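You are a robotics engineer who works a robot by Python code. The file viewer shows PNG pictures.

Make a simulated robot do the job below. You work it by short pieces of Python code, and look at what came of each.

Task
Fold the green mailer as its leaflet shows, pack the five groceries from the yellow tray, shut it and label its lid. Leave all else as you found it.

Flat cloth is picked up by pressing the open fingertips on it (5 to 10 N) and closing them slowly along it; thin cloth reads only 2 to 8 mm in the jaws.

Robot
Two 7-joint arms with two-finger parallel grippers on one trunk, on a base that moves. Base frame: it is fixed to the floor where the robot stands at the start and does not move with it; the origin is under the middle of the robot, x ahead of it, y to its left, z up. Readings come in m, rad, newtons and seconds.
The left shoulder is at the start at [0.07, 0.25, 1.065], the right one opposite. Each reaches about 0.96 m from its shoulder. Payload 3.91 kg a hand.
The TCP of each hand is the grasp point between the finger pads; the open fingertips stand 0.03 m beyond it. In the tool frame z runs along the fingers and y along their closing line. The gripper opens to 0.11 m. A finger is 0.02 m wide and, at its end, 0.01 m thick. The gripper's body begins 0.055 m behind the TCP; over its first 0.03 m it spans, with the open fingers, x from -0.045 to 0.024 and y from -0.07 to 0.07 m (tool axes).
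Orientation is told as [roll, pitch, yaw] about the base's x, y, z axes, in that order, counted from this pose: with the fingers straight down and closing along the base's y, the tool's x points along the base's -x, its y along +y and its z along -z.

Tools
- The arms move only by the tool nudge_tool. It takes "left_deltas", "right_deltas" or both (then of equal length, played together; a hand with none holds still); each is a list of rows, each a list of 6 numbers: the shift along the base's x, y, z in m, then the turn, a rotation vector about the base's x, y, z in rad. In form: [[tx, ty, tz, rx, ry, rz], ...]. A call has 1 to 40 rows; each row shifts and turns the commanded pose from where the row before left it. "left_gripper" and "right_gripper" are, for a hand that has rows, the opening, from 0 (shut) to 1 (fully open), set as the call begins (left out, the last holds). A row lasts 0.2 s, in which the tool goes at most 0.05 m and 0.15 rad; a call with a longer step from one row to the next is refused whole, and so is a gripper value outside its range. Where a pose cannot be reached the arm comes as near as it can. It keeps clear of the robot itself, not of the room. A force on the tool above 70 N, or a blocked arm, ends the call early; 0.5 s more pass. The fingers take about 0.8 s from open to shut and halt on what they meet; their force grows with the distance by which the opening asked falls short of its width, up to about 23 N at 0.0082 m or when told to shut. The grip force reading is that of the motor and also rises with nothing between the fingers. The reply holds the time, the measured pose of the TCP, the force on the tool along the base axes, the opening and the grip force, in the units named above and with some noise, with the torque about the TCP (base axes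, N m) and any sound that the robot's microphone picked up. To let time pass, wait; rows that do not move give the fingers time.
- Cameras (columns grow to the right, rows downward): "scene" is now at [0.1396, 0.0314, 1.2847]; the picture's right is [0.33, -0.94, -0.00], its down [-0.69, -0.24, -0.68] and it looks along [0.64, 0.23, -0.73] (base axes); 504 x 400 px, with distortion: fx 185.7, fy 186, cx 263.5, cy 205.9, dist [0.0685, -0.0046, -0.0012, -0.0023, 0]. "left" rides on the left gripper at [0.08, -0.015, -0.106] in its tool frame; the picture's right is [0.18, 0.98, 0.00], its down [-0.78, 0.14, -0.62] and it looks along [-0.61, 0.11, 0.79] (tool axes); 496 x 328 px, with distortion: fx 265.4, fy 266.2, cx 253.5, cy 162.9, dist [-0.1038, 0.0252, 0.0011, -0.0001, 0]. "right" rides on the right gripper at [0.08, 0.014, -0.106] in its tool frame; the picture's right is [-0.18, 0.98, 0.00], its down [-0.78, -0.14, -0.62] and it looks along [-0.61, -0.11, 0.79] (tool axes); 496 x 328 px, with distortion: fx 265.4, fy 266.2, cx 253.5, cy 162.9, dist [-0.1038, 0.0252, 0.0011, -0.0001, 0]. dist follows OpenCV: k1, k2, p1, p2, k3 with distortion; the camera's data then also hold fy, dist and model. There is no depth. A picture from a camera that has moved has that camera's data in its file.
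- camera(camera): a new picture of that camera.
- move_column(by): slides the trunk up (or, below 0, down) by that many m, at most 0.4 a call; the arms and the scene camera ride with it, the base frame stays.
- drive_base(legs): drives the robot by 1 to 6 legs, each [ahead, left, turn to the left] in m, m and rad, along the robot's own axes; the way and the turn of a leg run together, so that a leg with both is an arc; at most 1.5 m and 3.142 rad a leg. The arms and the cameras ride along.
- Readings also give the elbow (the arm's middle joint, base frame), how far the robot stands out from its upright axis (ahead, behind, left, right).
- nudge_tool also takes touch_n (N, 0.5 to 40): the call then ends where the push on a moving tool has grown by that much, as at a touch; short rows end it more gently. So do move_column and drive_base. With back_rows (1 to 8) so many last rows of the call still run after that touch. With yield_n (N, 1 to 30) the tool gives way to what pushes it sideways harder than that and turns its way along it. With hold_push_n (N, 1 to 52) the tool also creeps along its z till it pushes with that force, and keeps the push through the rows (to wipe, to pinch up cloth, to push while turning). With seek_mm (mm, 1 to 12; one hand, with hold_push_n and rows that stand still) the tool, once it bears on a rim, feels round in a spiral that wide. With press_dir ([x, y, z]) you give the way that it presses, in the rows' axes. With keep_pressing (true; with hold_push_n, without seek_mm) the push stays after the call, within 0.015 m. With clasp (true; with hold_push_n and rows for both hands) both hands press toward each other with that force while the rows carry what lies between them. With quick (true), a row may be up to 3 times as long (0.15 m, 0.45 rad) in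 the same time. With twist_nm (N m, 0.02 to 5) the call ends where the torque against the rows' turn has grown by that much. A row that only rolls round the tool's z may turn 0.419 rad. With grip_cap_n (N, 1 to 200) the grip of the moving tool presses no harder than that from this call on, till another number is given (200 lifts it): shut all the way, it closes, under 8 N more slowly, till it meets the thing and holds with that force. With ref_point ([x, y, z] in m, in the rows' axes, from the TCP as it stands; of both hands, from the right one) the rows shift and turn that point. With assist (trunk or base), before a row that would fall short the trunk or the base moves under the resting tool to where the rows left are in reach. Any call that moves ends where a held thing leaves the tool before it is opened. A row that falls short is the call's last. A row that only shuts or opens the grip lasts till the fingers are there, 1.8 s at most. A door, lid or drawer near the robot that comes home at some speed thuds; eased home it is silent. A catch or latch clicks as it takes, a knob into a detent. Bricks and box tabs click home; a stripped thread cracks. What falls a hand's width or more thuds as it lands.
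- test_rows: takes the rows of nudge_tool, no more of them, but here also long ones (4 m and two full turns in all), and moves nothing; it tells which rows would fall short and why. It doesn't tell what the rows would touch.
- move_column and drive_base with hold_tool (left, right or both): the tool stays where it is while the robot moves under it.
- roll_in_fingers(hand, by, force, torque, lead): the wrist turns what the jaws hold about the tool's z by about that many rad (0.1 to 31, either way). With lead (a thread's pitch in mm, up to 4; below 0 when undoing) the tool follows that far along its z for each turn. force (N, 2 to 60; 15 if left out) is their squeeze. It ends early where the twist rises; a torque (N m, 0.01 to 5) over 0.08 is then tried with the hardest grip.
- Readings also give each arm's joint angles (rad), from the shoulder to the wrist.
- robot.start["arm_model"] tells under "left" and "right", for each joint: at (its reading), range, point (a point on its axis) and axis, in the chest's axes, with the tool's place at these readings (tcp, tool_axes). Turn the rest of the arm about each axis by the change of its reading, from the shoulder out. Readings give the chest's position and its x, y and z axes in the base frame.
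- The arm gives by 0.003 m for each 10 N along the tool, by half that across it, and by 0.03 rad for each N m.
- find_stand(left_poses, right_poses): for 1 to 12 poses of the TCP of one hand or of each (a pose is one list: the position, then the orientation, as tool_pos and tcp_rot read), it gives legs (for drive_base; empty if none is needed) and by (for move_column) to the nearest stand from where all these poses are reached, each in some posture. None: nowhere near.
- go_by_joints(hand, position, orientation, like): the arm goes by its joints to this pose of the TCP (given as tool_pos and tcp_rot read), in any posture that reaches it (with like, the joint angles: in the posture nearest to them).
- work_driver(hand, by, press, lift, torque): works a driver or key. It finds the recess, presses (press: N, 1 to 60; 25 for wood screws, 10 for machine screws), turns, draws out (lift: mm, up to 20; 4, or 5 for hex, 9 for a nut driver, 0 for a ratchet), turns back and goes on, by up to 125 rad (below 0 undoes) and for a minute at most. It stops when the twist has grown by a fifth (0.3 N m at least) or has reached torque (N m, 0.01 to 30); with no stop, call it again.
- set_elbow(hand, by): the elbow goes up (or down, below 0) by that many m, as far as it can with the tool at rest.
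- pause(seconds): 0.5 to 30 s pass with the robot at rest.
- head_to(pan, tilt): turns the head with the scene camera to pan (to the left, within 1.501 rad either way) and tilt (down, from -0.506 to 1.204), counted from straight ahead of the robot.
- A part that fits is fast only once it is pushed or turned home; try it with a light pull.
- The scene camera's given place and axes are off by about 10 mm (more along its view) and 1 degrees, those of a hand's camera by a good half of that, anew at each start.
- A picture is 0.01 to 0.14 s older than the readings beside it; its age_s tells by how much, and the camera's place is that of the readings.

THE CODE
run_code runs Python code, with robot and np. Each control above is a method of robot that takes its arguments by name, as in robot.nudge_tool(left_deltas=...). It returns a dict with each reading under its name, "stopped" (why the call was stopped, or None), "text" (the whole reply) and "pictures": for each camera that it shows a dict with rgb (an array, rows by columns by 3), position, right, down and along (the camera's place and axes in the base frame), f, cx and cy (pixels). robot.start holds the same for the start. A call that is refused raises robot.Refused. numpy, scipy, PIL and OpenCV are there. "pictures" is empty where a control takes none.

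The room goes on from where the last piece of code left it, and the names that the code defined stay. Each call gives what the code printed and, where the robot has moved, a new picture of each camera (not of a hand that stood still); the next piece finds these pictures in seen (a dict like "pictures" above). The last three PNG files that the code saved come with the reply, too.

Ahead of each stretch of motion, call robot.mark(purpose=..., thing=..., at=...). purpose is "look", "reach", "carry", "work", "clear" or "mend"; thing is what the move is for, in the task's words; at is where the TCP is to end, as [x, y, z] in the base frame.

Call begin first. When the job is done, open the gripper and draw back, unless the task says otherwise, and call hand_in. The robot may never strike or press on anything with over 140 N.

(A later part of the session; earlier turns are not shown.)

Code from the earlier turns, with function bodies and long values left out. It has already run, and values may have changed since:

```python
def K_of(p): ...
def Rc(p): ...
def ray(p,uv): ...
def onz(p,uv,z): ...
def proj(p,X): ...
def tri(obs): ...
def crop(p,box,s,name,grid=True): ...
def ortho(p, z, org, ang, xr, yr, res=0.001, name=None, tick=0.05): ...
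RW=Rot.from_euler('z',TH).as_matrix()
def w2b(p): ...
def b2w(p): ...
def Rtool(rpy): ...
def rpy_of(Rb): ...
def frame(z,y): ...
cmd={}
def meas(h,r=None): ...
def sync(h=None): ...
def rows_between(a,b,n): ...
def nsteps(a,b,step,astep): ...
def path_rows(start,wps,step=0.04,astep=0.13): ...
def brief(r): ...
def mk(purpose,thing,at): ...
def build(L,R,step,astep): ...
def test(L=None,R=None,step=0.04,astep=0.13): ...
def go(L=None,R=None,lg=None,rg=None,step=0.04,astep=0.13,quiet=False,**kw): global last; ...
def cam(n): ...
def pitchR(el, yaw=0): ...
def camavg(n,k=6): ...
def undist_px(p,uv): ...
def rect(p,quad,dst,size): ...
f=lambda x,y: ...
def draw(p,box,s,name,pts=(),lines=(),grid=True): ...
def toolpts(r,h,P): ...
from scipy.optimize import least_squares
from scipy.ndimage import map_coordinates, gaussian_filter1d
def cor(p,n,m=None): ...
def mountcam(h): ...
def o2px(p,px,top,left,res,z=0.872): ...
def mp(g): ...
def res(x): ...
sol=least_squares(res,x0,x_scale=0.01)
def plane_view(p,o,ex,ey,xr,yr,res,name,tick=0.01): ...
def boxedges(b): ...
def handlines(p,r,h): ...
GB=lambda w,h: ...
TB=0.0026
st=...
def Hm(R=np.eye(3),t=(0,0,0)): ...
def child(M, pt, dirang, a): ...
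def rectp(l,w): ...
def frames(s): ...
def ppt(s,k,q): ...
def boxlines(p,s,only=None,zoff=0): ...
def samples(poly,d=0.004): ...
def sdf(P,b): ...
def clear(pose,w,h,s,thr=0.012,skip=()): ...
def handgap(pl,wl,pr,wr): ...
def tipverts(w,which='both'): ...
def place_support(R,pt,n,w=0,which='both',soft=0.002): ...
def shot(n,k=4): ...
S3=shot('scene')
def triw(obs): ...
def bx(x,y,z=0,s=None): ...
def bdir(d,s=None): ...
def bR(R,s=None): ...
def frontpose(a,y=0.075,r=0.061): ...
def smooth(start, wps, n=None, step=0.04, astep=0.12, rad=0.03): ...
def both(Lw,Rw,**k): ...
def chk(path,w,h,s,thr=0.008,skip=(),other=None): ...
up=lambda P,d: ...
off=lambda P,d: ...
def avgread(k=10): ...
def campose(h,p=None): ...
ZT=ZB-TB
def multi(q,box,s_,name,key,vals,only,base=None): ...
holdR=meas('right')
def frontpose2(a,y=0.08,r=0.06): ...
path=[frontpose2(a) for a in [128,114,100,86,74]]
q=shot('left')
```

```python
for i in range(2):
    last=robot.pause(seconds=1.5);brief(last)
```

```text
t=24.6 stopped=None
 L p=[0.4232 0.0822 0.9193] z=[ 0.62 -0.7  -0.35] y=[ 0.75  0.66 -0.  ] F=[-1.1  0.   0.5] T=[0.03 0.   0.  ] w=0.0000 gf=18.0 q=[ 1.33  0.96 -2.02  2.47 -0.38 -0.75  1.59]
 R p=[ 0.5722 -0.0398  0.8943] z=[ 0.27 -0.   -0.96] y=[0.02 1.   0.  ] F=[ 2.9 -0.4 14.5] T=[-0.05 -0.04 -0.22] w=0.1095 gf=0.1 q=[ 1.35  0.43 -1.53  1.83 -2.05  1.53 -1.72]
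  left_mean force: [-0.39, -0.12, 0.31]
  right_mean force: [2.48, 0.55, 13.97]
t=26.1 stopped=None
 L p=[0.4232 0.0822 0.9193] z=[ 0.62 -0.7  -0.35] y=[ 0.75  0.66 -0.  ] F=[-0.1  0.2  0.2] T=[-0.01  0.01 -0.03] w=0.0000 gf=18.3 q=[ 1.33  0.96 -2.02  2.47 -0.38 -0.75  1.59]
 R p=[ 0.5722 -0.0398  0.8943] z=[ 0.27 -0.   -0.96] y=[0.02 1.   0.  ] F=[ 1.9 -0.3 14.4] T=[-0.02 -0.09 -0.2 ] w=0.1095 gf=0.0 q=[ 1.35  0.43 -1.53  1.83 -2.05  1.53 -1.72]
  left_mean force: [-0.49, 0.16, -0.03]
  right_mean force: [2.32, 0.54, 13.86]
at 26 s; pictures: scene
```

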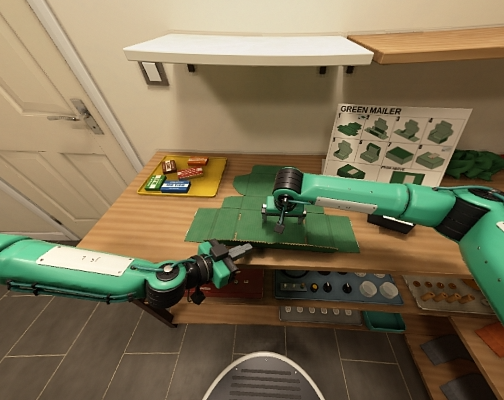

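```python
def gmap(q):
    im=q['rgb'].astype(float);return (im[...,1]-im[...,0])/(im.sum(2)+30)*3
def edgepts(s,only,d=0.006):
    out=[];Fm=frames(s)
    for k in only:
        M,poly=Fm[k];P=np.array(poly,float);c=P.mean(0)
        for a,b in zip(P,np.roll(P,-1,0)):
            L=np.linalg.norm(b-a)
            if L<0.012: continue
            n=np.array([b[1]-a[1],a[0]-b[0]])/L
            if n@(a-c)<0:n=-n
            for t in np.arange(0.004,L-0.003,d): out.append((k,a+(b-a)*t/L,(b-a)/L,n))
    return out
def fitbox(s,keys,qs,only,rng=3.5,iters=3,verbose=True,prior=None):
    s=dict(s);E=edgepts(s,only);ks=np.array([e[0] for e in E]);Lp=np.array([list(e[1])+[0] for e in E]);Lt=np.array([list(e[2])+[0] for e in E]);Ln=np.array([list(e[3])+[0] for e in E])
    def world(s,Lp):
        Fm=frames(s);W=np.zeros_like(Lp)
        for k in only:
            m=ks==k;M=Fm[k][0];W[m]=Lp[m]@M[:3,:3].T+M[:3,3]
        return W@RW.T
    sc=np.array([0.001 if k in'uvz' else 0.005 if k=='yaw' else 1. for k in keys])
    for it in range(iters):
        obs=[]
        for q in qs:
            W=world(s,Lp);c=(W-q['position'])@Rc(q);ok=(c[:,2]>0.03)&(np.hypot(c[:,0],c[:,1])<1.7*c[:,2])
            uv=proj(q,W);t=proj(q,world(s,Lp+0.001*Lt))-uv;o=proj(q,world(s,Lp+0.001*Ln))-uv
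            n=np.c_[t[:,1],-t[:,0]];n/=np.linalg.norm(n,axis=1,keepdims=True)+1e-9;n*=np.sign((n*o).sum(1))[:,None]
            G=gmap(q);H_,W_=G.shape;rg=rng*(1 if W_==504 else 2.5);ts=np.arange(-rg-2,rg+2.01,0.25)
            pts=uv[:,None]+ts[None,:,None]*n[:,None];pr=map_coordinates(G,[pts[...,1],pts[...,0]],order=1,cval=np.nan)
            idx=[];tg=[]
            for i in np.where(ok)[0]:
                a=pr[i]
                if np.isnan(a).any(): continue
                lo=a[-6:].mean();hi=a[:6].mean()
                if not(hi>0.15 and lo<-0.2): continue
                mid=(hi+lo)/2;cr=np.where((a[:-1]>=mid)&(a[1:]<mid))[0]
                if len(cr)!=1: continue
                j=cr[0];idx.append(i);tg.append(uv[i]+n[i]*(ts[j]+0.25*(a[j]-mid)/(a[j]-a[j+1])))
            if idx: obs.append((q,np.array(idx),np.array(tg),n[idx]))
        x0=np.array([s[k] for k in keys],float)
        def f(x):
            s2=dict(s);s2.update(zip(keys,x0+x[:-1]*sc));W=world(s2,Lp)
            return np.r_[np.concatenate([((proj(q,W[i])-tg)*n).sum(1)+x[-1] for q,i,tg,n in obs]),x[:-1]*0.02,x[-1]*2]
        so=least_squares(f,np.zeros(len(keys)+1),loss='cauchy',f_scale=0.5,diff_step=None)
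        s.update(zip(keys,[float(v) for v in x0+so.x[:-1]*sc]))
    if verbose: print({k:round(s[k],4) for k in keys},'n',[len(o[1]) for o in obs],'mad',np.median(abs(so.fun)).round(2),'bias',so.x[-1].round(2))
    return s
flat=['L1','L3','R1','R3','BL','BR','DL','DR','T']
s0=dict(st);s0['F']=0;fitbox(s0,['u','v','yaw'],[S3],flat+['FL','FR'])
q=shot('scene');s1=fitbox(st,['u','v','yaw'],[q],flat)
q2=shot('right');s2=fitbox(s1,['u','v','yaw'],[q,q2],flat)
draw(q,(170,150,370,300),7,'s.png',lines=boxlines(q,s1))
```

```text
{'u': 0.5478, 'v': -0.0008, 'yaw': -0.0096} n [252] mad 0.16 bias -0.26
{'u': 0.5514, 'v': 0.0004, 'yaw': -0.0388} n [159] mad 0.15 bias -0.23
{'u': 0.5508, 'v': 0.0005, 'yaw': -0.0389} n [159, 27] mad 0.21 bias -0.24
at 26 s; pictures: s.png
```

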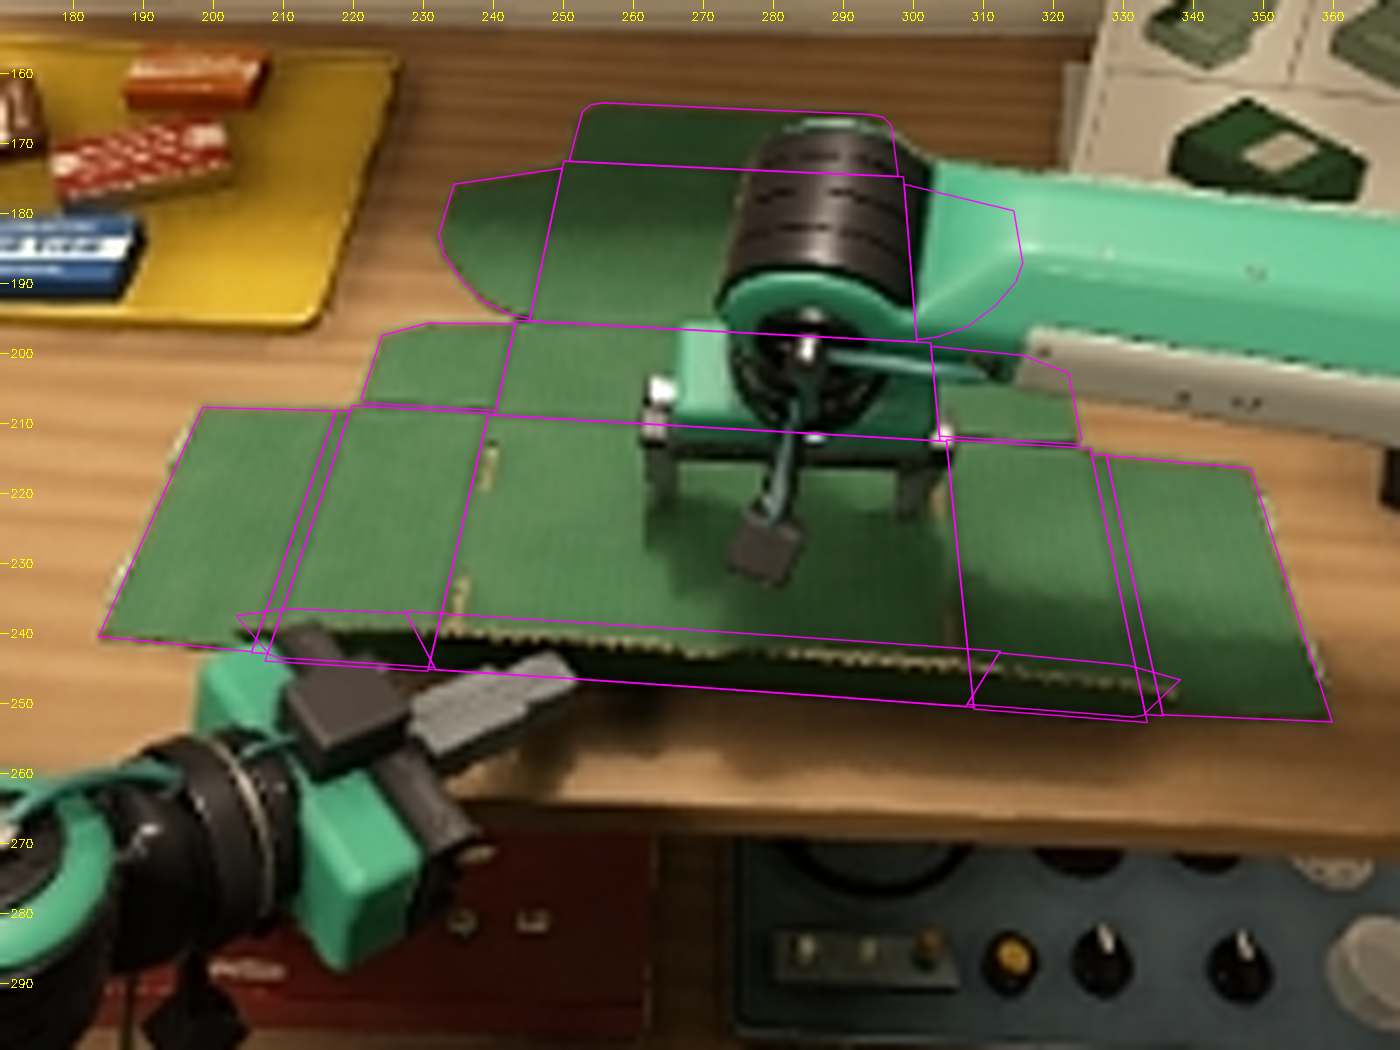

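```python
def res2(x): return np.r_[res(x),(x[21]-0.8612)/0.0005]
sol=least_squares(res2,sol.x,x_scale=0.01);x=sol.x
MC={'scene':x[0:6],'left':x[6:12],'right':x[12:18]};print(x[:18].reshape(3,6),x[18:30])
q=shot('scene');q2=shot('right');st=fitbox(st,['u','v','yaw'],[q,q2],flat);st['F']=69
def frontpose3(a,y=0.085):
    k=np.clip((a-70)/50,0,1);R=pitchR(20+35*k,-48-22*k)
    r=np.interp(a,[70,115,175],[0.06,0.064,0.057])
    s=dict(st);s['F']=a;n=frames(s)['F'][0][:3,2]
    return (place_support(R,ppt(s,'F',(r,-(0.065+(y-0.065)*k),-TB/2)),n,soft=0.003),R,1)
for a in [70,84,98,112,126,140,152,164,175]:
    s=dict(st);s['F']=a;P=frontpose3(a)
    print(a,P[0].round(4),clear(P,0,'left',s),handgap(P,0,holdR,0.11),clear(holdR,0.11,'right',s,skip=['base']))
test(L=[frontpose3(a) for a in [84,98,112,126,140,152,164,175]]);
```

```text
[[-0.0026 -0.0018  0.0115 -0.0207  0.0033  0.006 ]
 [-0.001   0.0047  0.0064  0.0008 -0.0049 -0.0031]
 [ 0.007  -0.0039  0.002  -0.0027  0.0048  0.0074]] [ 0.5487 -0.0017 -0.0111  0.861   0.117   0.0251  0.0588  0.2782  0.0729  0.1441  0.0003 -0.0004]
{'u': 0.5512, 'v': 0.0009, 'yaw': -0.04} n [161, 29] mad 0.2 bias -0.18
70 [0.4244 0.0888 0.9169] ['F/tip+ 0.4'] (0.076, 'tip-', 'cam') ['table/tip- 3.8']
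84 [0.4408 0.0953 0.9282] ['F/tip+ 0.5'] (0.077, 'tip-', 'cam') ['table/tip- 3.8']
98 [0.4597 0.0999 0.9367] ['F/tip+ 0.0'] (0.081, 'tip+', 'body') ['table/tip- 3.8']
112 [0.4802 0.1013 0.9418] ['F/tip+ 0.1'] (0.069, 'tip+', 'kn+') ['table/tip- 3.8']
126 [0.4969 0.0992 0.939 ] ['F/tip+ 0.2'] (0.059, 'tip+', 'kn+') ['table/tip- 3.8']
140 [0.509  0.0962 0.9306] ['F/tip+ 0.3'] (0.053, 'tip+', 'kn+') ['table/tip- 3.8']
152 [0.5172 0.095  0.9207] ['F/tip+ 0.7'] (0.051, 'tip+', 'fin+') ['table/tip- 3.8']
164 [0.5233 0.0949 0.9091] ['F/tip+ 0.0'] (0.05, 'tip+', 'fin+') ['table/tip- 3.8']
175 [0.5269 0.0953 0.8974] ['base/tip+ 5.6', 'F/tip+ 0.0', 'table/tip+ 8.2'] (0.05, 'tip+', 'fin+') ['table/tip- 3.8']
8 rows: every row is in reach
at 26 s; pictures: scene
```

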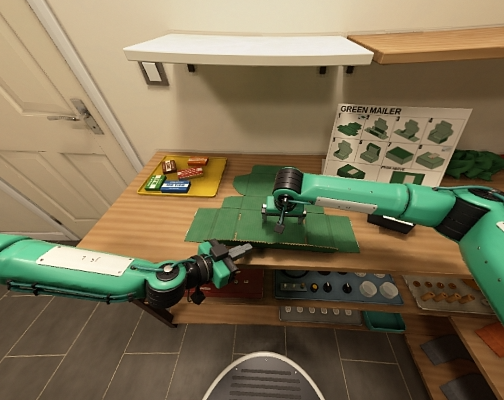

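```python
path=[frontpose3(a) for a in [84,98,112,126,140]]
mk('work','green mailer: crease the front wall',frontpose3(176)[0])
r=go(L=path)
r=go(L=[frontpose3(a) for a in [149,158,167,176]],touch_n=10)
for i in range(2):
    last=robot.pause(seconds=0.7);brief(last)
q=shot('scene',2);multi(q,(190,200,350,280),9,'s0.png','F',[176],['F','FL','FR'])
q=shot('left',2);multi(q,(0,0,496,328),3,'l.png','F',[176],['F','FL','FR'])
```

```text
Traceback (most recent call last):
  File "code29", line 3, in <module>
    r=go(L=path)
  File "code6", line 60, in go
    r=robot.nudge_tool(**a,**kw); last=r
Refused: row 1 steps farther than a row can; nothing moved
at 26 s; pictures: scene
```

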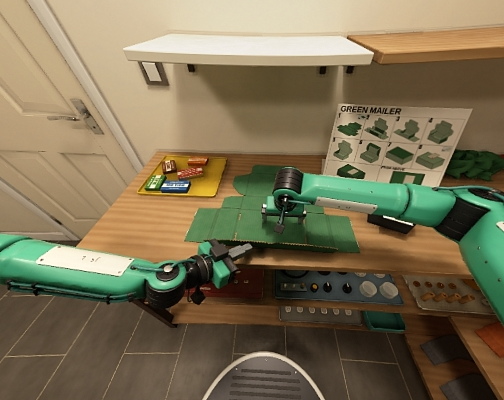

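```python
def path_rows(start,wps,step=0.04,astep=0.13):
    rows=[];a=start
    for w in wps:
        b=(np.array(w[0],float),w[1] if w[1] is not None else a[1])
        n=max(w[2],nsteps(a,b,0.049,0.148)) if len(w)>2 else nsteps(a,b,step,astep)
        rows+=rows_between(a,b,n);a=b
    return rows,a
path=[frontpose3(a) for a in [79,88,97,106,116,128,140]]
mk('work','green mailer: crease the front wall',frontpose3(176)[0])
r=go(L=path)
r=go(L=[frontpose3(a) for a in [149,158,167,176]],touch_n=10)
for i in range(2):
    last=robot.pause(seconds=0.7);brief(last)
q=shot('scene',2);multi(q,(190,200,350,280),9,'s0.png','F',[176],['F','FL','FR'])
q=shot('left',2);multi(q,(0,0,496,328),3,'l.png','F',[176],['F','FL','FR'])
```

```text
t=28.1 stopped=None
 L p=[0.5063 0.0969 0.9314] z=[ 0.18 -0.54 -0.82] y=[ 0.94  0.34 -0.01] F=[-7.7  4.1  2.5] T=[0.12 0.23 0.01] w=0.0000 gf=18.2 q=[ 2.14  0.58 -2.5   2.13  1.62 -0.24  0.14]
 R p=[ 0.5722 -0.0398  0.8943] z=[ 0.27 -0.   -0.96] y=[0.02 1.   0.  ] F=[ 4.5 -1.1 12. ] T=[-0.04 -0.16 -0.27] w=0.1095 gf=0.0 q=[ 1.35  0.43 -1.53  1.83 -2.05  1.53 -1.72]
  left joints allow a turn about the tool's z of: [3.142, -2.793]
t=29.6 stopped=stopped in row 2 (left hand): the force on the tool changed by as much as was asked; the commanded pose now lies on the row's line, as far along as the tool got
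 L p=[0.511  0.095  0.9285] z=[ 0.18 -0.54 -0.82] y=[ 0.94  0.34 -0.01] F=[-6.4  1.8  3.6] T=[ 0.07  0.16 -0.06] w=0.0000 gf=18.2 q=[ 2.09  0.6  -2.46  2.11  1.62 -0.27  0.11]
 R p=[ 0.5716 -0.0399  0.8945] z=[ 0.27 -0.   -0.96] y=[0.02 1.   0.  ] F=[ 3.3  0.3 13.1] T=[-0.03 -0.06 -0.18] w=0.1097 gf=0.0 q=[ 1.34  0.43 -1.53  1.82 -2.06  1.52 -1.72]
  left joints allow a turn about the tool's z of: [3.142, -2.967]
  stopped in row 2 (left hand): the force on the tool changed by as much as was asked; the commanded pose now lies on the row's line, as far along as the tool got
t=30.3 stopped=None
 L p=[0.511  0.095  0.9286] z=[ 0.18 -0.54 -0.82] y=[ 0.94  0.34 -0.01] F=[-6.2  1.5  2.6] T=[0.04 0.12 0.01] w=0.0000 gf=17.8 q=[ 2.09  0.6  -2.47  2.11  1.62 -0.27  0.11]
 R p=[ 0.5716 -0.0399  0.8945] z=[ 0.27 -0.   -0.96] y=[0.02 1.   0.  ] F=[ 3.8 -0.5 12.8] T=[-0.06 -0.08 -0.15] w=0.1097 gf=0.0 q=[ 1.34  0.43 -1.53  1.82 -2.06  1.52 -1.72]
  left_mean force: [-6.97, 0.01, 2.96]
  right_mean force: [3.71, 0.65, 13.88]
t=31.0 stopped=None
 L p=[0.5109 0.095  0.9286] z=[ 0.18 -0.54 -0.82] y=[ 0.94  0.33 -0.01] F=[-6.1  0.8  4.5] T=[ 0.01  0.15 -0.03] w=0.0000 gf=17.8 q=[ 2.09  0.6  -2.47  2.11  1.61 -0.26  0.12]
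 R p=[ 0.5716 -0.0399  0.8945] z=[ 0.27 -0.   -0.96] y=[0.02 1.   0.  ] F=[ 3.7 -0.1 13.9] T=[-0.02 -0.08 -0.13] w=0.1097 gf=0.0 q=[ 1.34  0.43 -1.53  1.82 -2.06  1.52 -1.72]
  left_mean force: [-6.19, -0.42, 3.63]
  right_mean force: [3.63, 0.68, 13.74]
at 31 s; pictures: scene, left, s0.png, l.png
```

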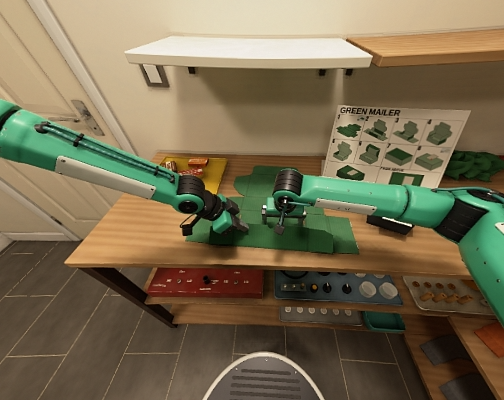

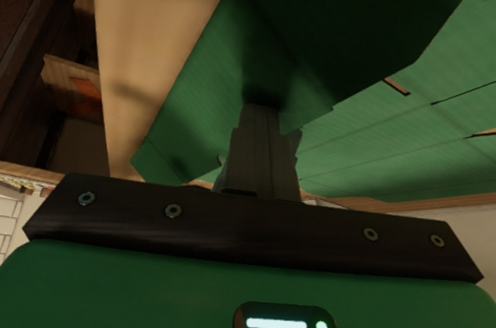

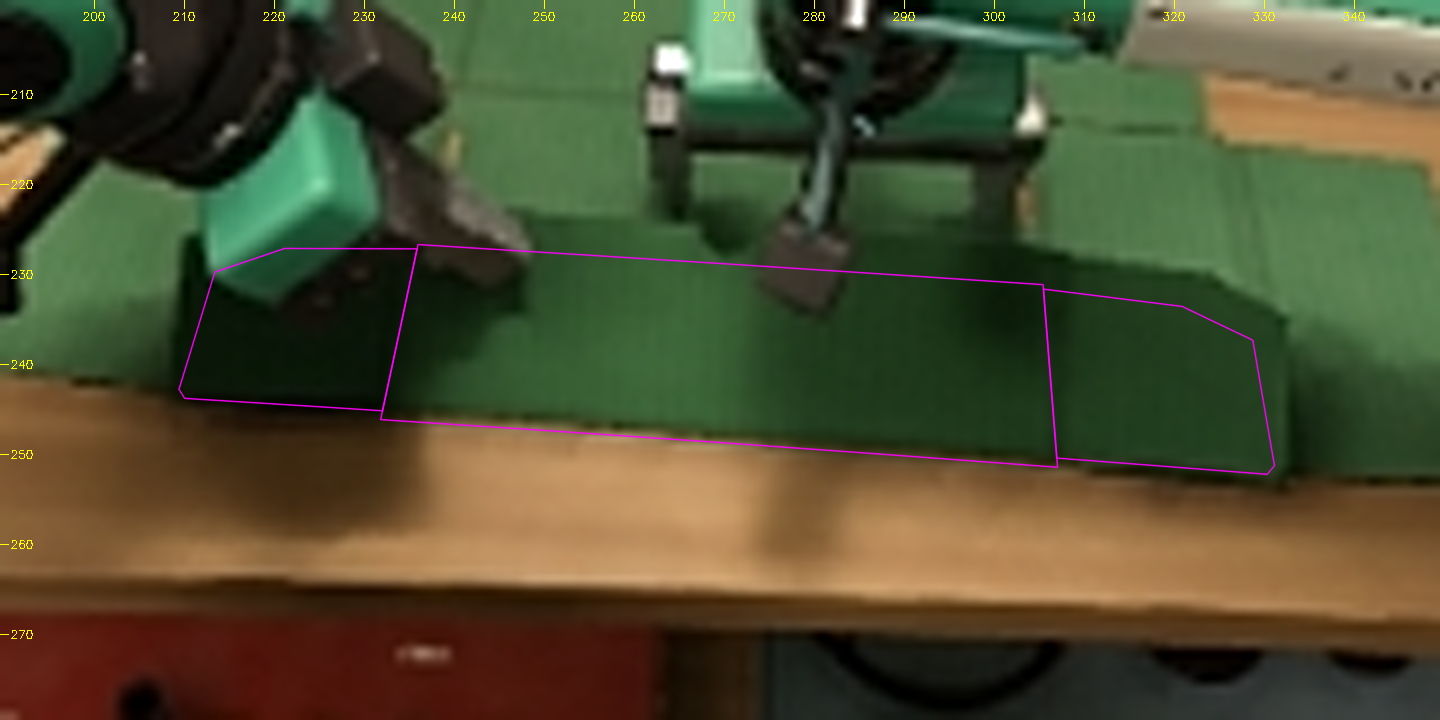

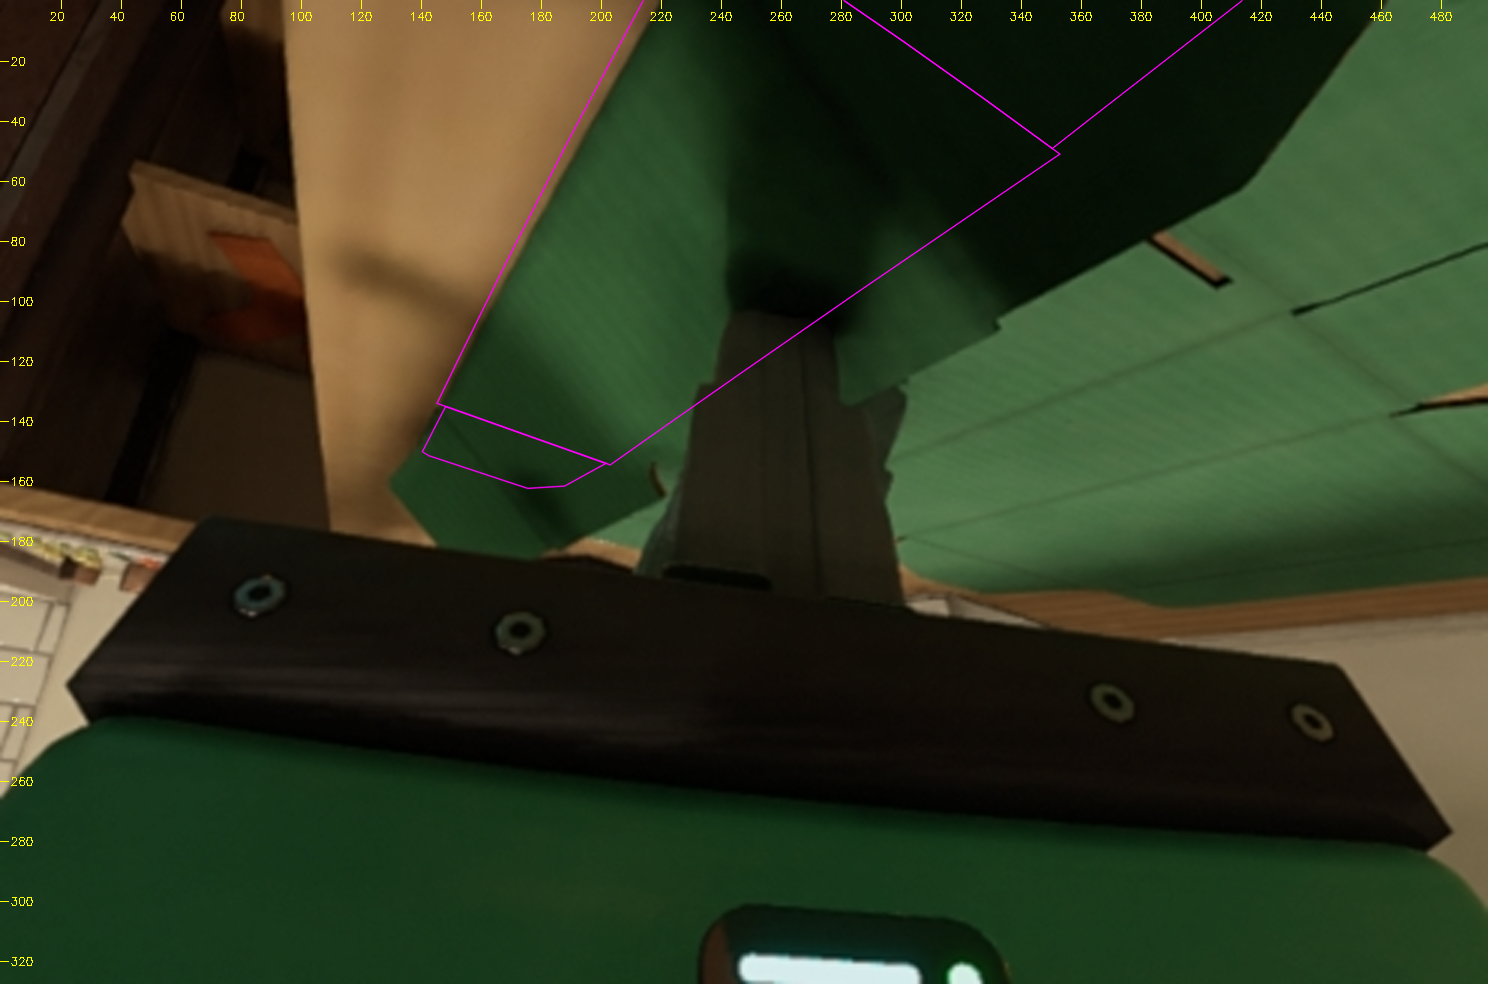

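```python
q=shot('scene');ql=shot('left');qr=shot('right')
st=fitbox(st,['u','v','yaw'],[q,qr,ql],flat)
def fitpts(s,keys,obs,verbose=True):
    sc=np.array([0.001 if k in('u','v','z') else 0.005 if k=='yaw' else 1. for k in keys]);x0=np.array([s[k] for k in keys],float)
    def f(x):
        s2=dict(s);s2.update(zip(keys,x0+x*sc))
        return np.r_[np.concatenate([proj(q,w2b(ppt(s2,k,p)))[0]-uv for q,k,p,uv in obs]),x*0.005]
    so=least_squares(f,np.zeros(len(keys)));s=dict(s);s.update(zip(keys,[float(v) for v in x0+so.x*sc]))
    if verbose: print({k:round(s[k],4) for k in keys},so.fun[:-len(keys)].round(1))
    return s
s=dict(st);s['F']=145
s=fitpts(s,['F','FL'],[(ql,'F',(.075,-.1203,0),(333,109)),(ql,'FL',(.051,.0695,0),(415,61.5))])
draw(ql,(0,0,496,328),3,'l.png',lines=boxlines(ql,s));draw(q,(170,150,370,300),7,'s.png',lines=boxlines(q,s))
```

```text
{'u': 0.5536, 'v': -0.0006, 'yaw': -0.0445} n [159, 27, 67] mad 0.24 bias -0.3
{'F': 141.3631, 'FL': -20.1907} [-0.1  0.9  1.4  1.5]
at 31 s; pictures: l.png, s.png
```

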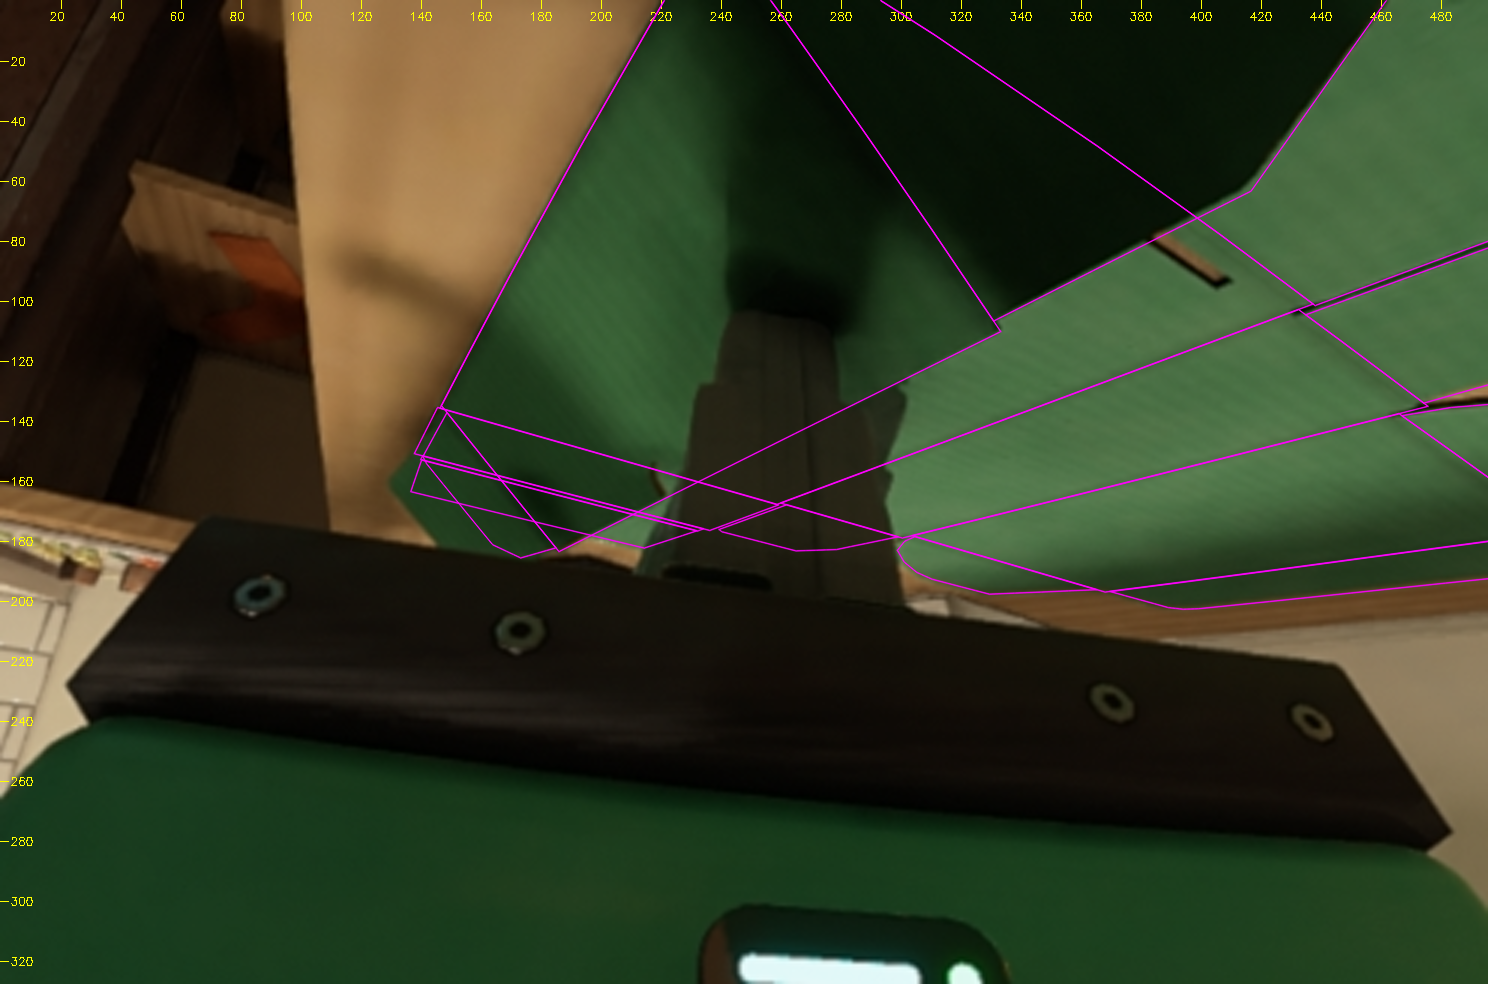

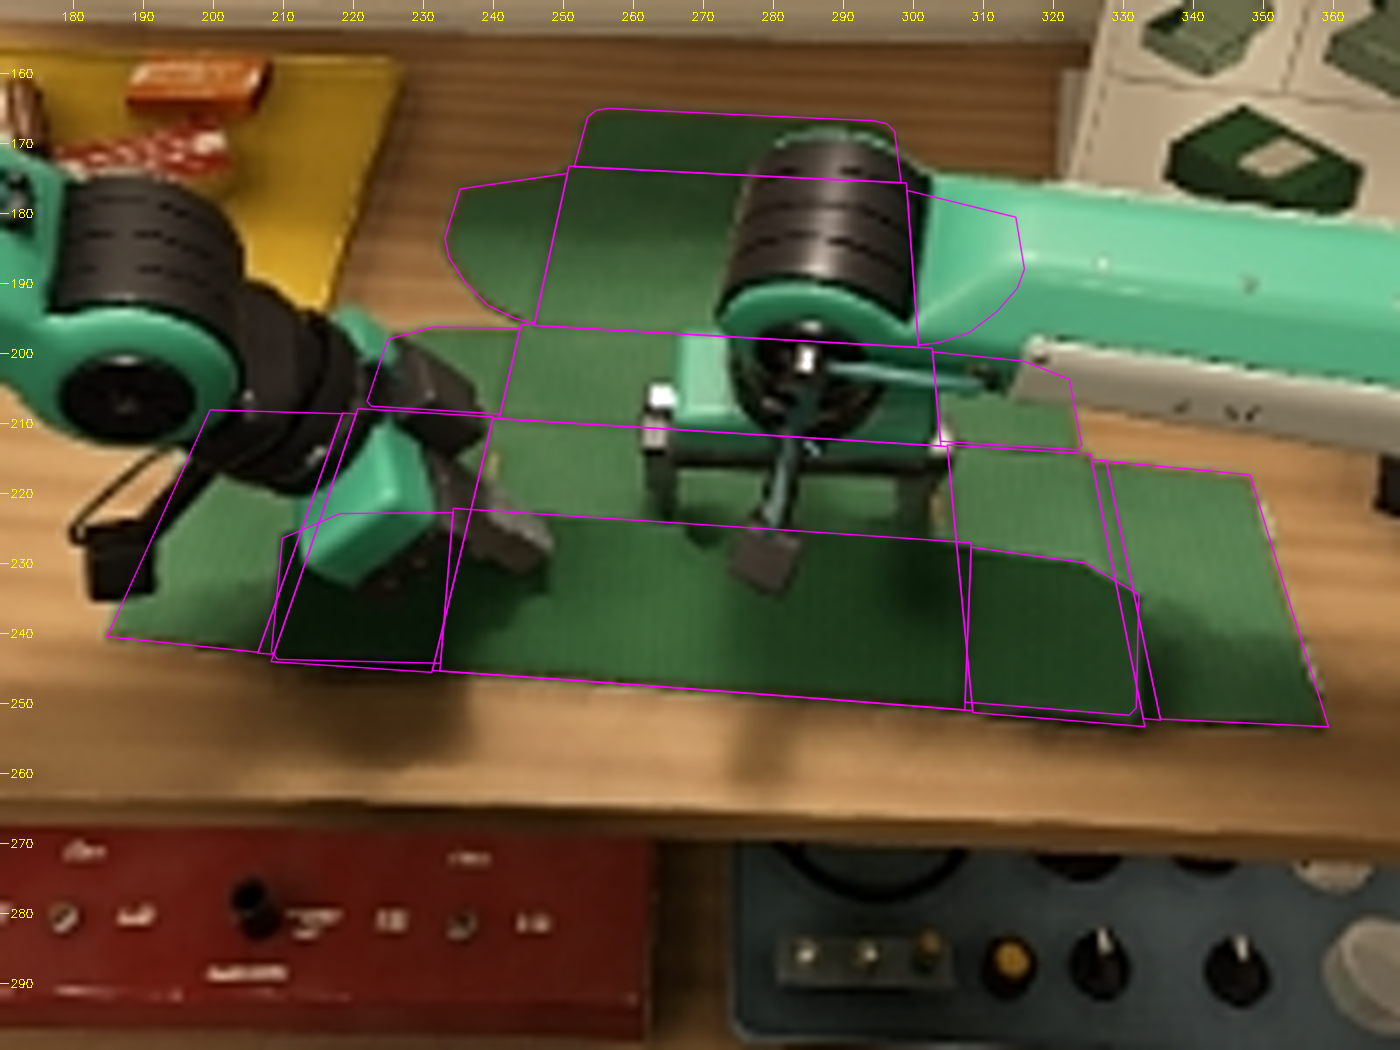

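```python
def frontpose4(a):
    P=frontpose3(a);R=pitchR(np.interp(a,[50,140],[42,55]),-70)
    s=dict(st);s['F']=a;n=frames(s)['F'][0][:3,2]
    return (place_support(R,ppt(s,'F',(0.066,-0.09,-TB/2)),n,soft=0.003),R,1)
path=[frontpose4(a) for a in [128,112,96,80,66,52]]
for a,P in zip([128,112,96,80,66,52],path):
    s=dict(st);s['F']=max(a,62);print(a,P[0].round(3),clear(P,0,'left',s))
test(L=path);
```

```text
128 [0.504 0.103 0.941] ['F/tip+ 0.2']
112 [0.486 0.108 0.945] ['F/tip+ -0.2', 'FL/fin+ 11.4']
96 [0.466 0.113 0.945] ['F/tip+ -0.3', 'FL/fin+ 8.4']
80 [0.447 0.116 0.94 ] ['F/tip+ 0.2', 'FL/fin+ 5.7']
66 [0.432 0.118 0.934] ['F/tip+ -0.7', 'FL/fin+ 3.4']
52 [0.418 0.119 0.923] ['F/fin+ 7.5', 'FL/fin+ 10.9']
6 rows: every row is in reach
at 31 s; pictures: scene
```

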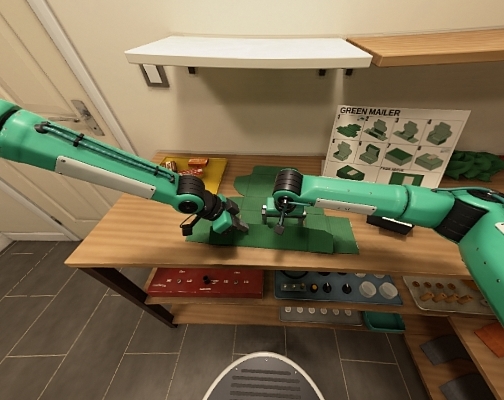

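```python
mk('clear','green mailer: front wall',path[-1][0])
r=go(L=path)
q=shot('scene');ql=shot('left');qr=shot('right')
st=fitbox(st,['u','v','yaw'],[q,qr],flat)
multi(q,(190,200,350,280),9,'s.png','F',[60,70,80],['F','FL','FR'])
multi(ql,(0,0,496,328),3,'l.png','F',[60,70,80],['F','FL','FR'])
```

```text
t=32.6 stopped=None
 L p=[0.4203 0.119  0.9215] z=[ 0.26 -0.69 -0.67] y=[0.94 0.35 0.01] F=[-0.2 -0.9  0. ] T=[0.03 0.03 0.03] w=0.0000 gf=18.2 q=[ 1.72  1.04 -2.16  2.4   0.9  -0.4   0.46]
 R p=[ 0.5716 -0.0399  0.8945] z=[ 0.27 -0.   -0.96] y=[0.02 1.   0.  ] F=[ 2.5 -1.4 15.4] T=[-0.06 -0.05 -0.16] w=0.1097 gf=0.1 q=[ 1.35  0.43 -1.53  1.83 -2.05  1.52 -1.72]
  left joints allow a turn about the tool's z of: [4.189, -2.967]
{'u': 0.5534, 'v': -0.0001, 'yaw': -0.0461} n [162, 30] mad 0.2 bias -0.15
at 33 s; pictures: scene, left, s.png, l.png
```

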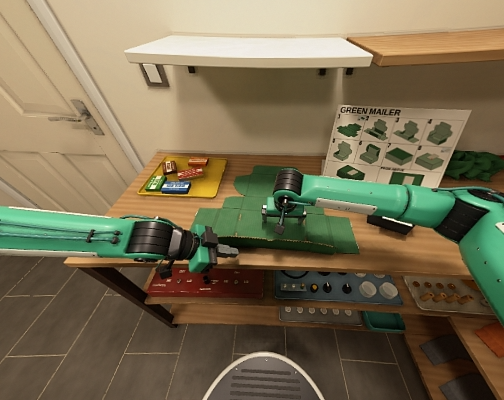

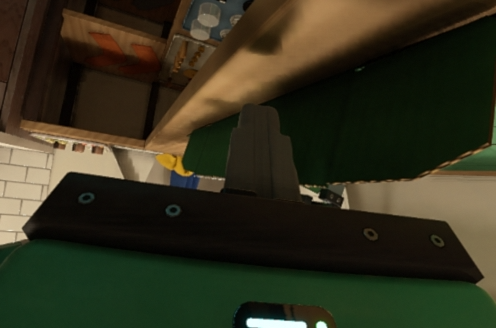

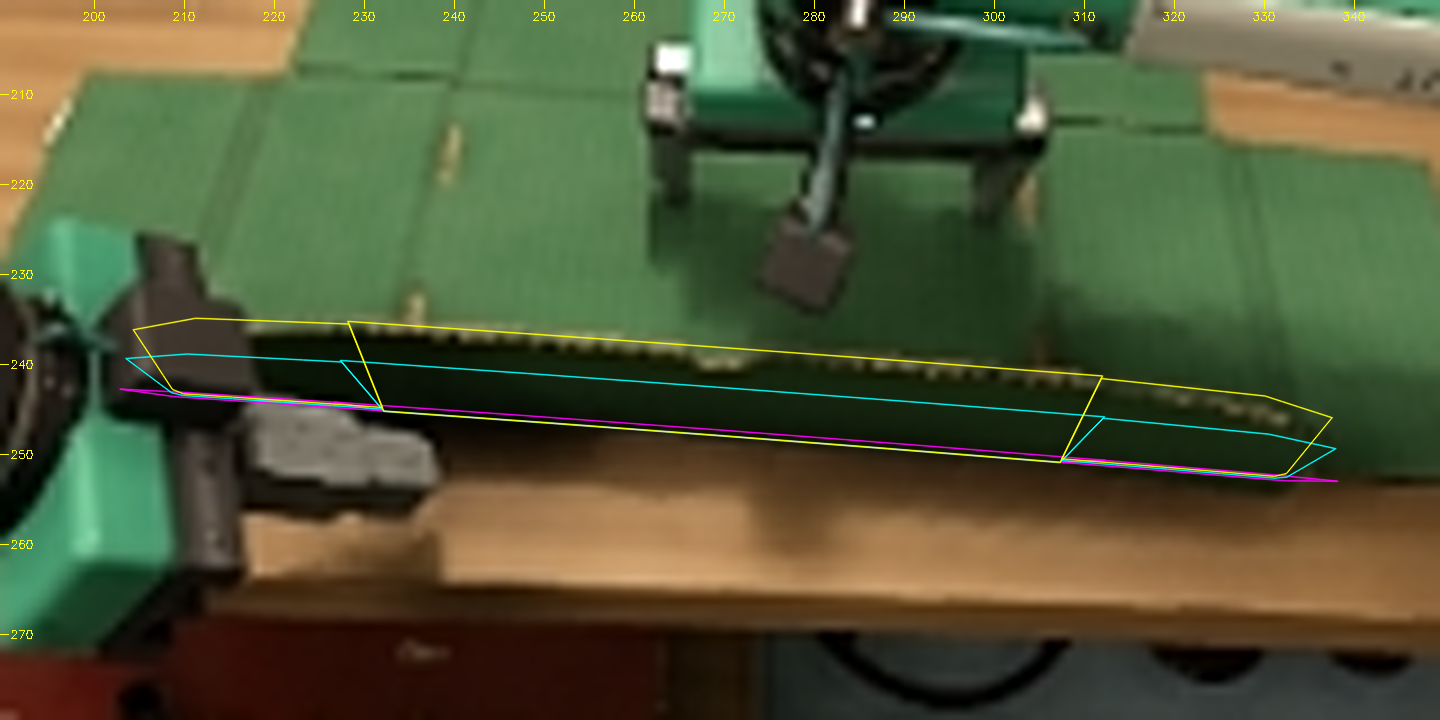

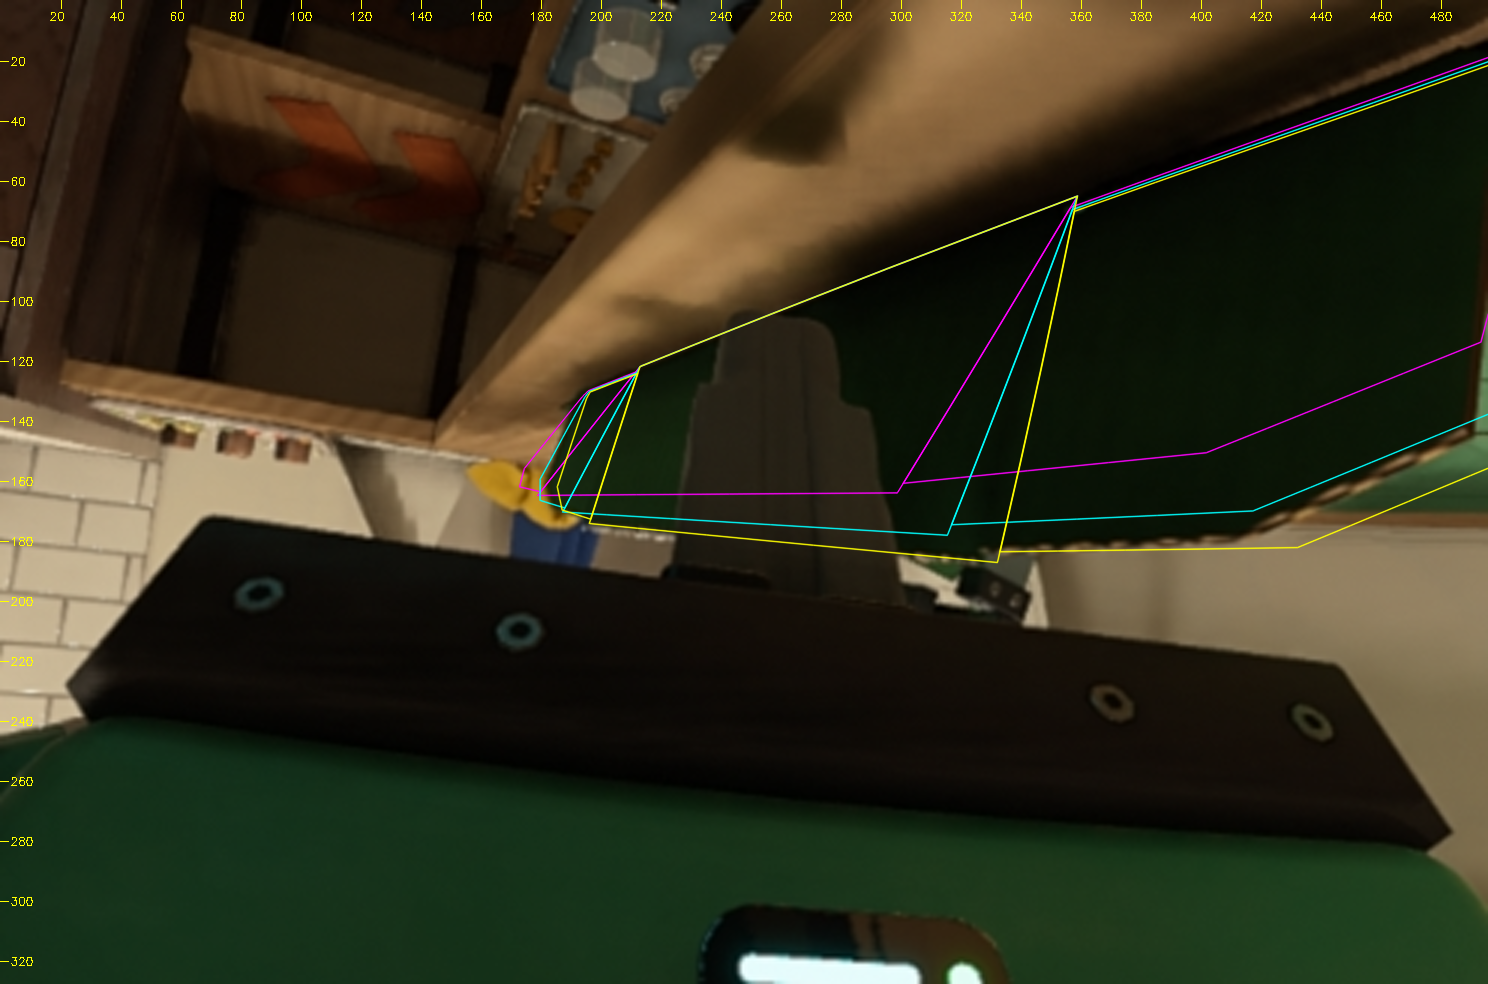

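```python
st['F']=79;st['FL']=-10;st['FR']=-10
def leanR(phi,g=1):
    # fingers down, body leaning outward (g=+1: to the left) by phi deg, jaws along y, camera toward robot
    f=np.radians(phi)*g
    return bR(frame([0,-np.sin(f),-np.cos(f)],[0,np.cos(f),-np.sin(f)]))
def padpose(pt,R,w,g=1): return (np.array(pt)-R@np.array([0,g*w/2,0.03]),R,1)
W0=0.06
def earscoop(th,phi,out=0.0,h=0.0,w=W0,rr=0.0752):
    t=np.radians(th)
    y=0.1203+rr*np.cos(t)+out+0.0007*np.sin(t);z=rr*np.sin(t)-0.0007*np.cos(t)+h
    return padpose(bx(0.122,y,z),leanR(phi),w)
def forkpose(B,eps,tau,d=0.034,r=0.04,s=None):
    s=dict(s or st);s['B']=B;s['BL']=eps;M=frames(s)['BL'][0];ex=M[:3,0];er=-M[:3,1];n=M[:3,2];t=np.radians(tau)
    z=-(ex*np.cos(t)+er*np.sin(t));R=frame(z,-n)
    tip=M[:3,3]+ex*d+er*r
    return (tip-0.03*z,R,1),s
P_h=earscoop(0,4,out=0.006,h=0.008)
Lp=smooth(cmd['left'],[((0.425,0.19,0.995),pitchR(52,-55)),(P_h[0]+[-0.03,0.01,0.085],P_h[1]),P_h],rad=0.05)
chk(Lp,0.03,'left',st,thr=0.012,other=(holdR,0.11))
seq=[(0,45,0),(10,43,6),(22,38,14),(35,30,22),(50,21,30),(65,12,37),(80,5,42),(100,0,42),(120,0,42),(138,0,42)]
fk=[]
for B,e,tau in seq:
    P,s=forkpose(B,e,tau);fk.append(P)
    lo=min((np.array([[x,y,z] for x in b[0:2] for y in b[2:4] for z in b[4:6]])@P[1].T+P[0])[:,2].min()-ZT for n,b in GB(0.005,'left') if n[:3] not in('tip','fin'))
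    print(B,P[0].round(3),P[1][:,2].round(2),clear(P,0.005,'left',s,skip=['BL']),round(lo,3),(P[0]+P[1]@[0.088,-0.015,-0.117]).round(3),clear(holdR,0.11,'right',s,skip=['base'],thr=0.02))
test(L=Lp+[earscoop(20,4),earscoop(40,45)[:2]]+[f[:2] for f in fk[::2]+[fk[-1]]],step=0.2,astep=0.8);
```

```text
left 0 [0.421 0.145 0.949] ['F/tip+ 10.0', 'FL/tip+ 8.9'] (0.119, 'tip-', 'cam')
left 14 [0.683 0.168 0.9  ] ['BL/tip+ 6.4', 'table/tip+ 9.0'] (0.118, 'body', 'kn+')
0 [0.681 0.16  0.905] [-0.03 -0.71 -0.71] [] 0.044 [0.596 0.236 0.999] ['R1/tip- 19.5', 'table/tip- 3.8']
10 [0.676 0.161 0.911] [-0.02 -0.73 -0.69] [] 0.045 [0.589 0.247 0.993] ['R1/tip- 19.5', 'table/tip- 3.8']
22 [0.67  0.165 0.914] [-0.04 -0.76 -0.64] [] 0.043 [0.586 0.266 0.98 ] ['R1/tip- 19.5', 'table/tip- 3.8']
35 [0.666 0.169 0.915] [-0.08 -0.8  -0.59] [] 0.038 [0.592 0.287 0.962] ['R1/tip- 19.5', 'table/tip- 3.8']
50 [0.66  0.171 0.916] [-0.12 -0.8  -0.58] [] 0.041 [0.604 0.304 0.945] ['R1/tip- 19.5', 'table/tip- 3.8']
65 [0.655 0.172 0.918] [-0.14 -0.78 -0.62] [] 0.047 [0.621 0.314 0.937] ['R1/tip- 19.5', 'table/tip- 3.8']
80 [0.647 0.172 0.92 ] [-0.09 -0.74 -0.67] ['DL/bump 12.0'] 0.049 [0.629 0.317 0.938] ['R1/tip- 19.5', 'table/tip- 3.8']
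100 [0.631 0.173 0.919] [ 0.08 -0.75 -0.66] ['DL/bump 11.8'] 0.041 [0.621 0.32  0.929] ['R1/tip- 19.5', 'lid/bump 11.1', 'table/tip- 3.8']
120 [0.611 0.174 0.912] [ 0.3  -0.76 -0.58] ['DL/bump 11.8'] 0.024 [0.599 0.321 0.916] ['B/fin- 16.4', 'R1/tip- 19.5', 'lid/wrist -28.2', 'DR/kn- 3.3', 'T/wrist -33.5', 'table/tip- 3.8']
138 [0.597 0.175 0.9  ] [ 0.46 -0.77 -0.45] ['L1/tip- 11.7', 'L3/body 8.7', 'DL/bump 11.8', 'table/cam 7.0'] 0.007 [0.584 0.321 0.898] ['B/fin- -5.3', 'BR/fin- 11.0', 'R1/tip- 19.5', 'lid/camarm -9.8', 'DR/kn- -0.0', 'T/cam 10.2', 'table/tip- 3.8']
23 rows: every row is in reach
at 33 s; pictures: scene
```

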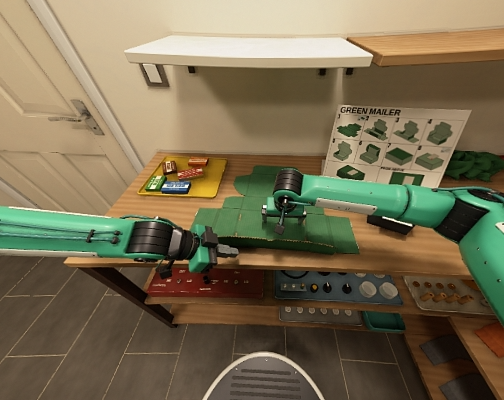

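```python
mk('reach','green mailer: left ear of the back wall',P_h[0])
r=go(L=Lp,lg=W0)
ql=shot('left');q=shot('scene')
s=fitbox(st,['u','v','yaw'],[ql],['BL','L1','L3','DL'])
s2=fitbox(st,['u','v','yaw'],[q],flat)
draw(ql,(0,0,496,328),3,'l.png',lines=boxlines(ql,st,zoff=TB/2))
print(cmd['left'][0],campose('left')[0])
```

```text
t=36.1 stopped=None
 L p=[0.685  0.1704 0.8979] z=[-0.   -0.06 -1.  ] y=[ 0.05  1.   -0.06] F=[-0.5 -0.3  0.6] T=[0.   0.   0.01] w=0.0603 gf=0.1 q=[ 1.75  0.48 -2.08  1.38  1.86 -1.15  0.74]
 R p=[ 0.5716 -0.0399  0.8945] z=[ 0.27 -0.   -0.96] y=[0.02 1.   0.  ] F=[ 2.3  1.  14.7] T=[-0.02 -0.03 -0.18] w=0.1097 gf=0.0 q=[ 1.35  0.43 -1.53  1.83 -2.05  1.52 -1.72]
  left joints allow a turn about the tool's z of: [3.665, -2.443]
{'u': 0.5516, 'v': -0.0002, 'yaw': -0.0559} n [36] mad 0.18 bias 0.05
{'u': 0.5529, 'v': 0.0008, 'yaw': -0.0485} n [172] mad 0.2 bias -0.08
[0.6833 0.1678 0.8995] [0.6868 0.1695 0.8978]
at 36 s; pictures: scene, left, l.png
```

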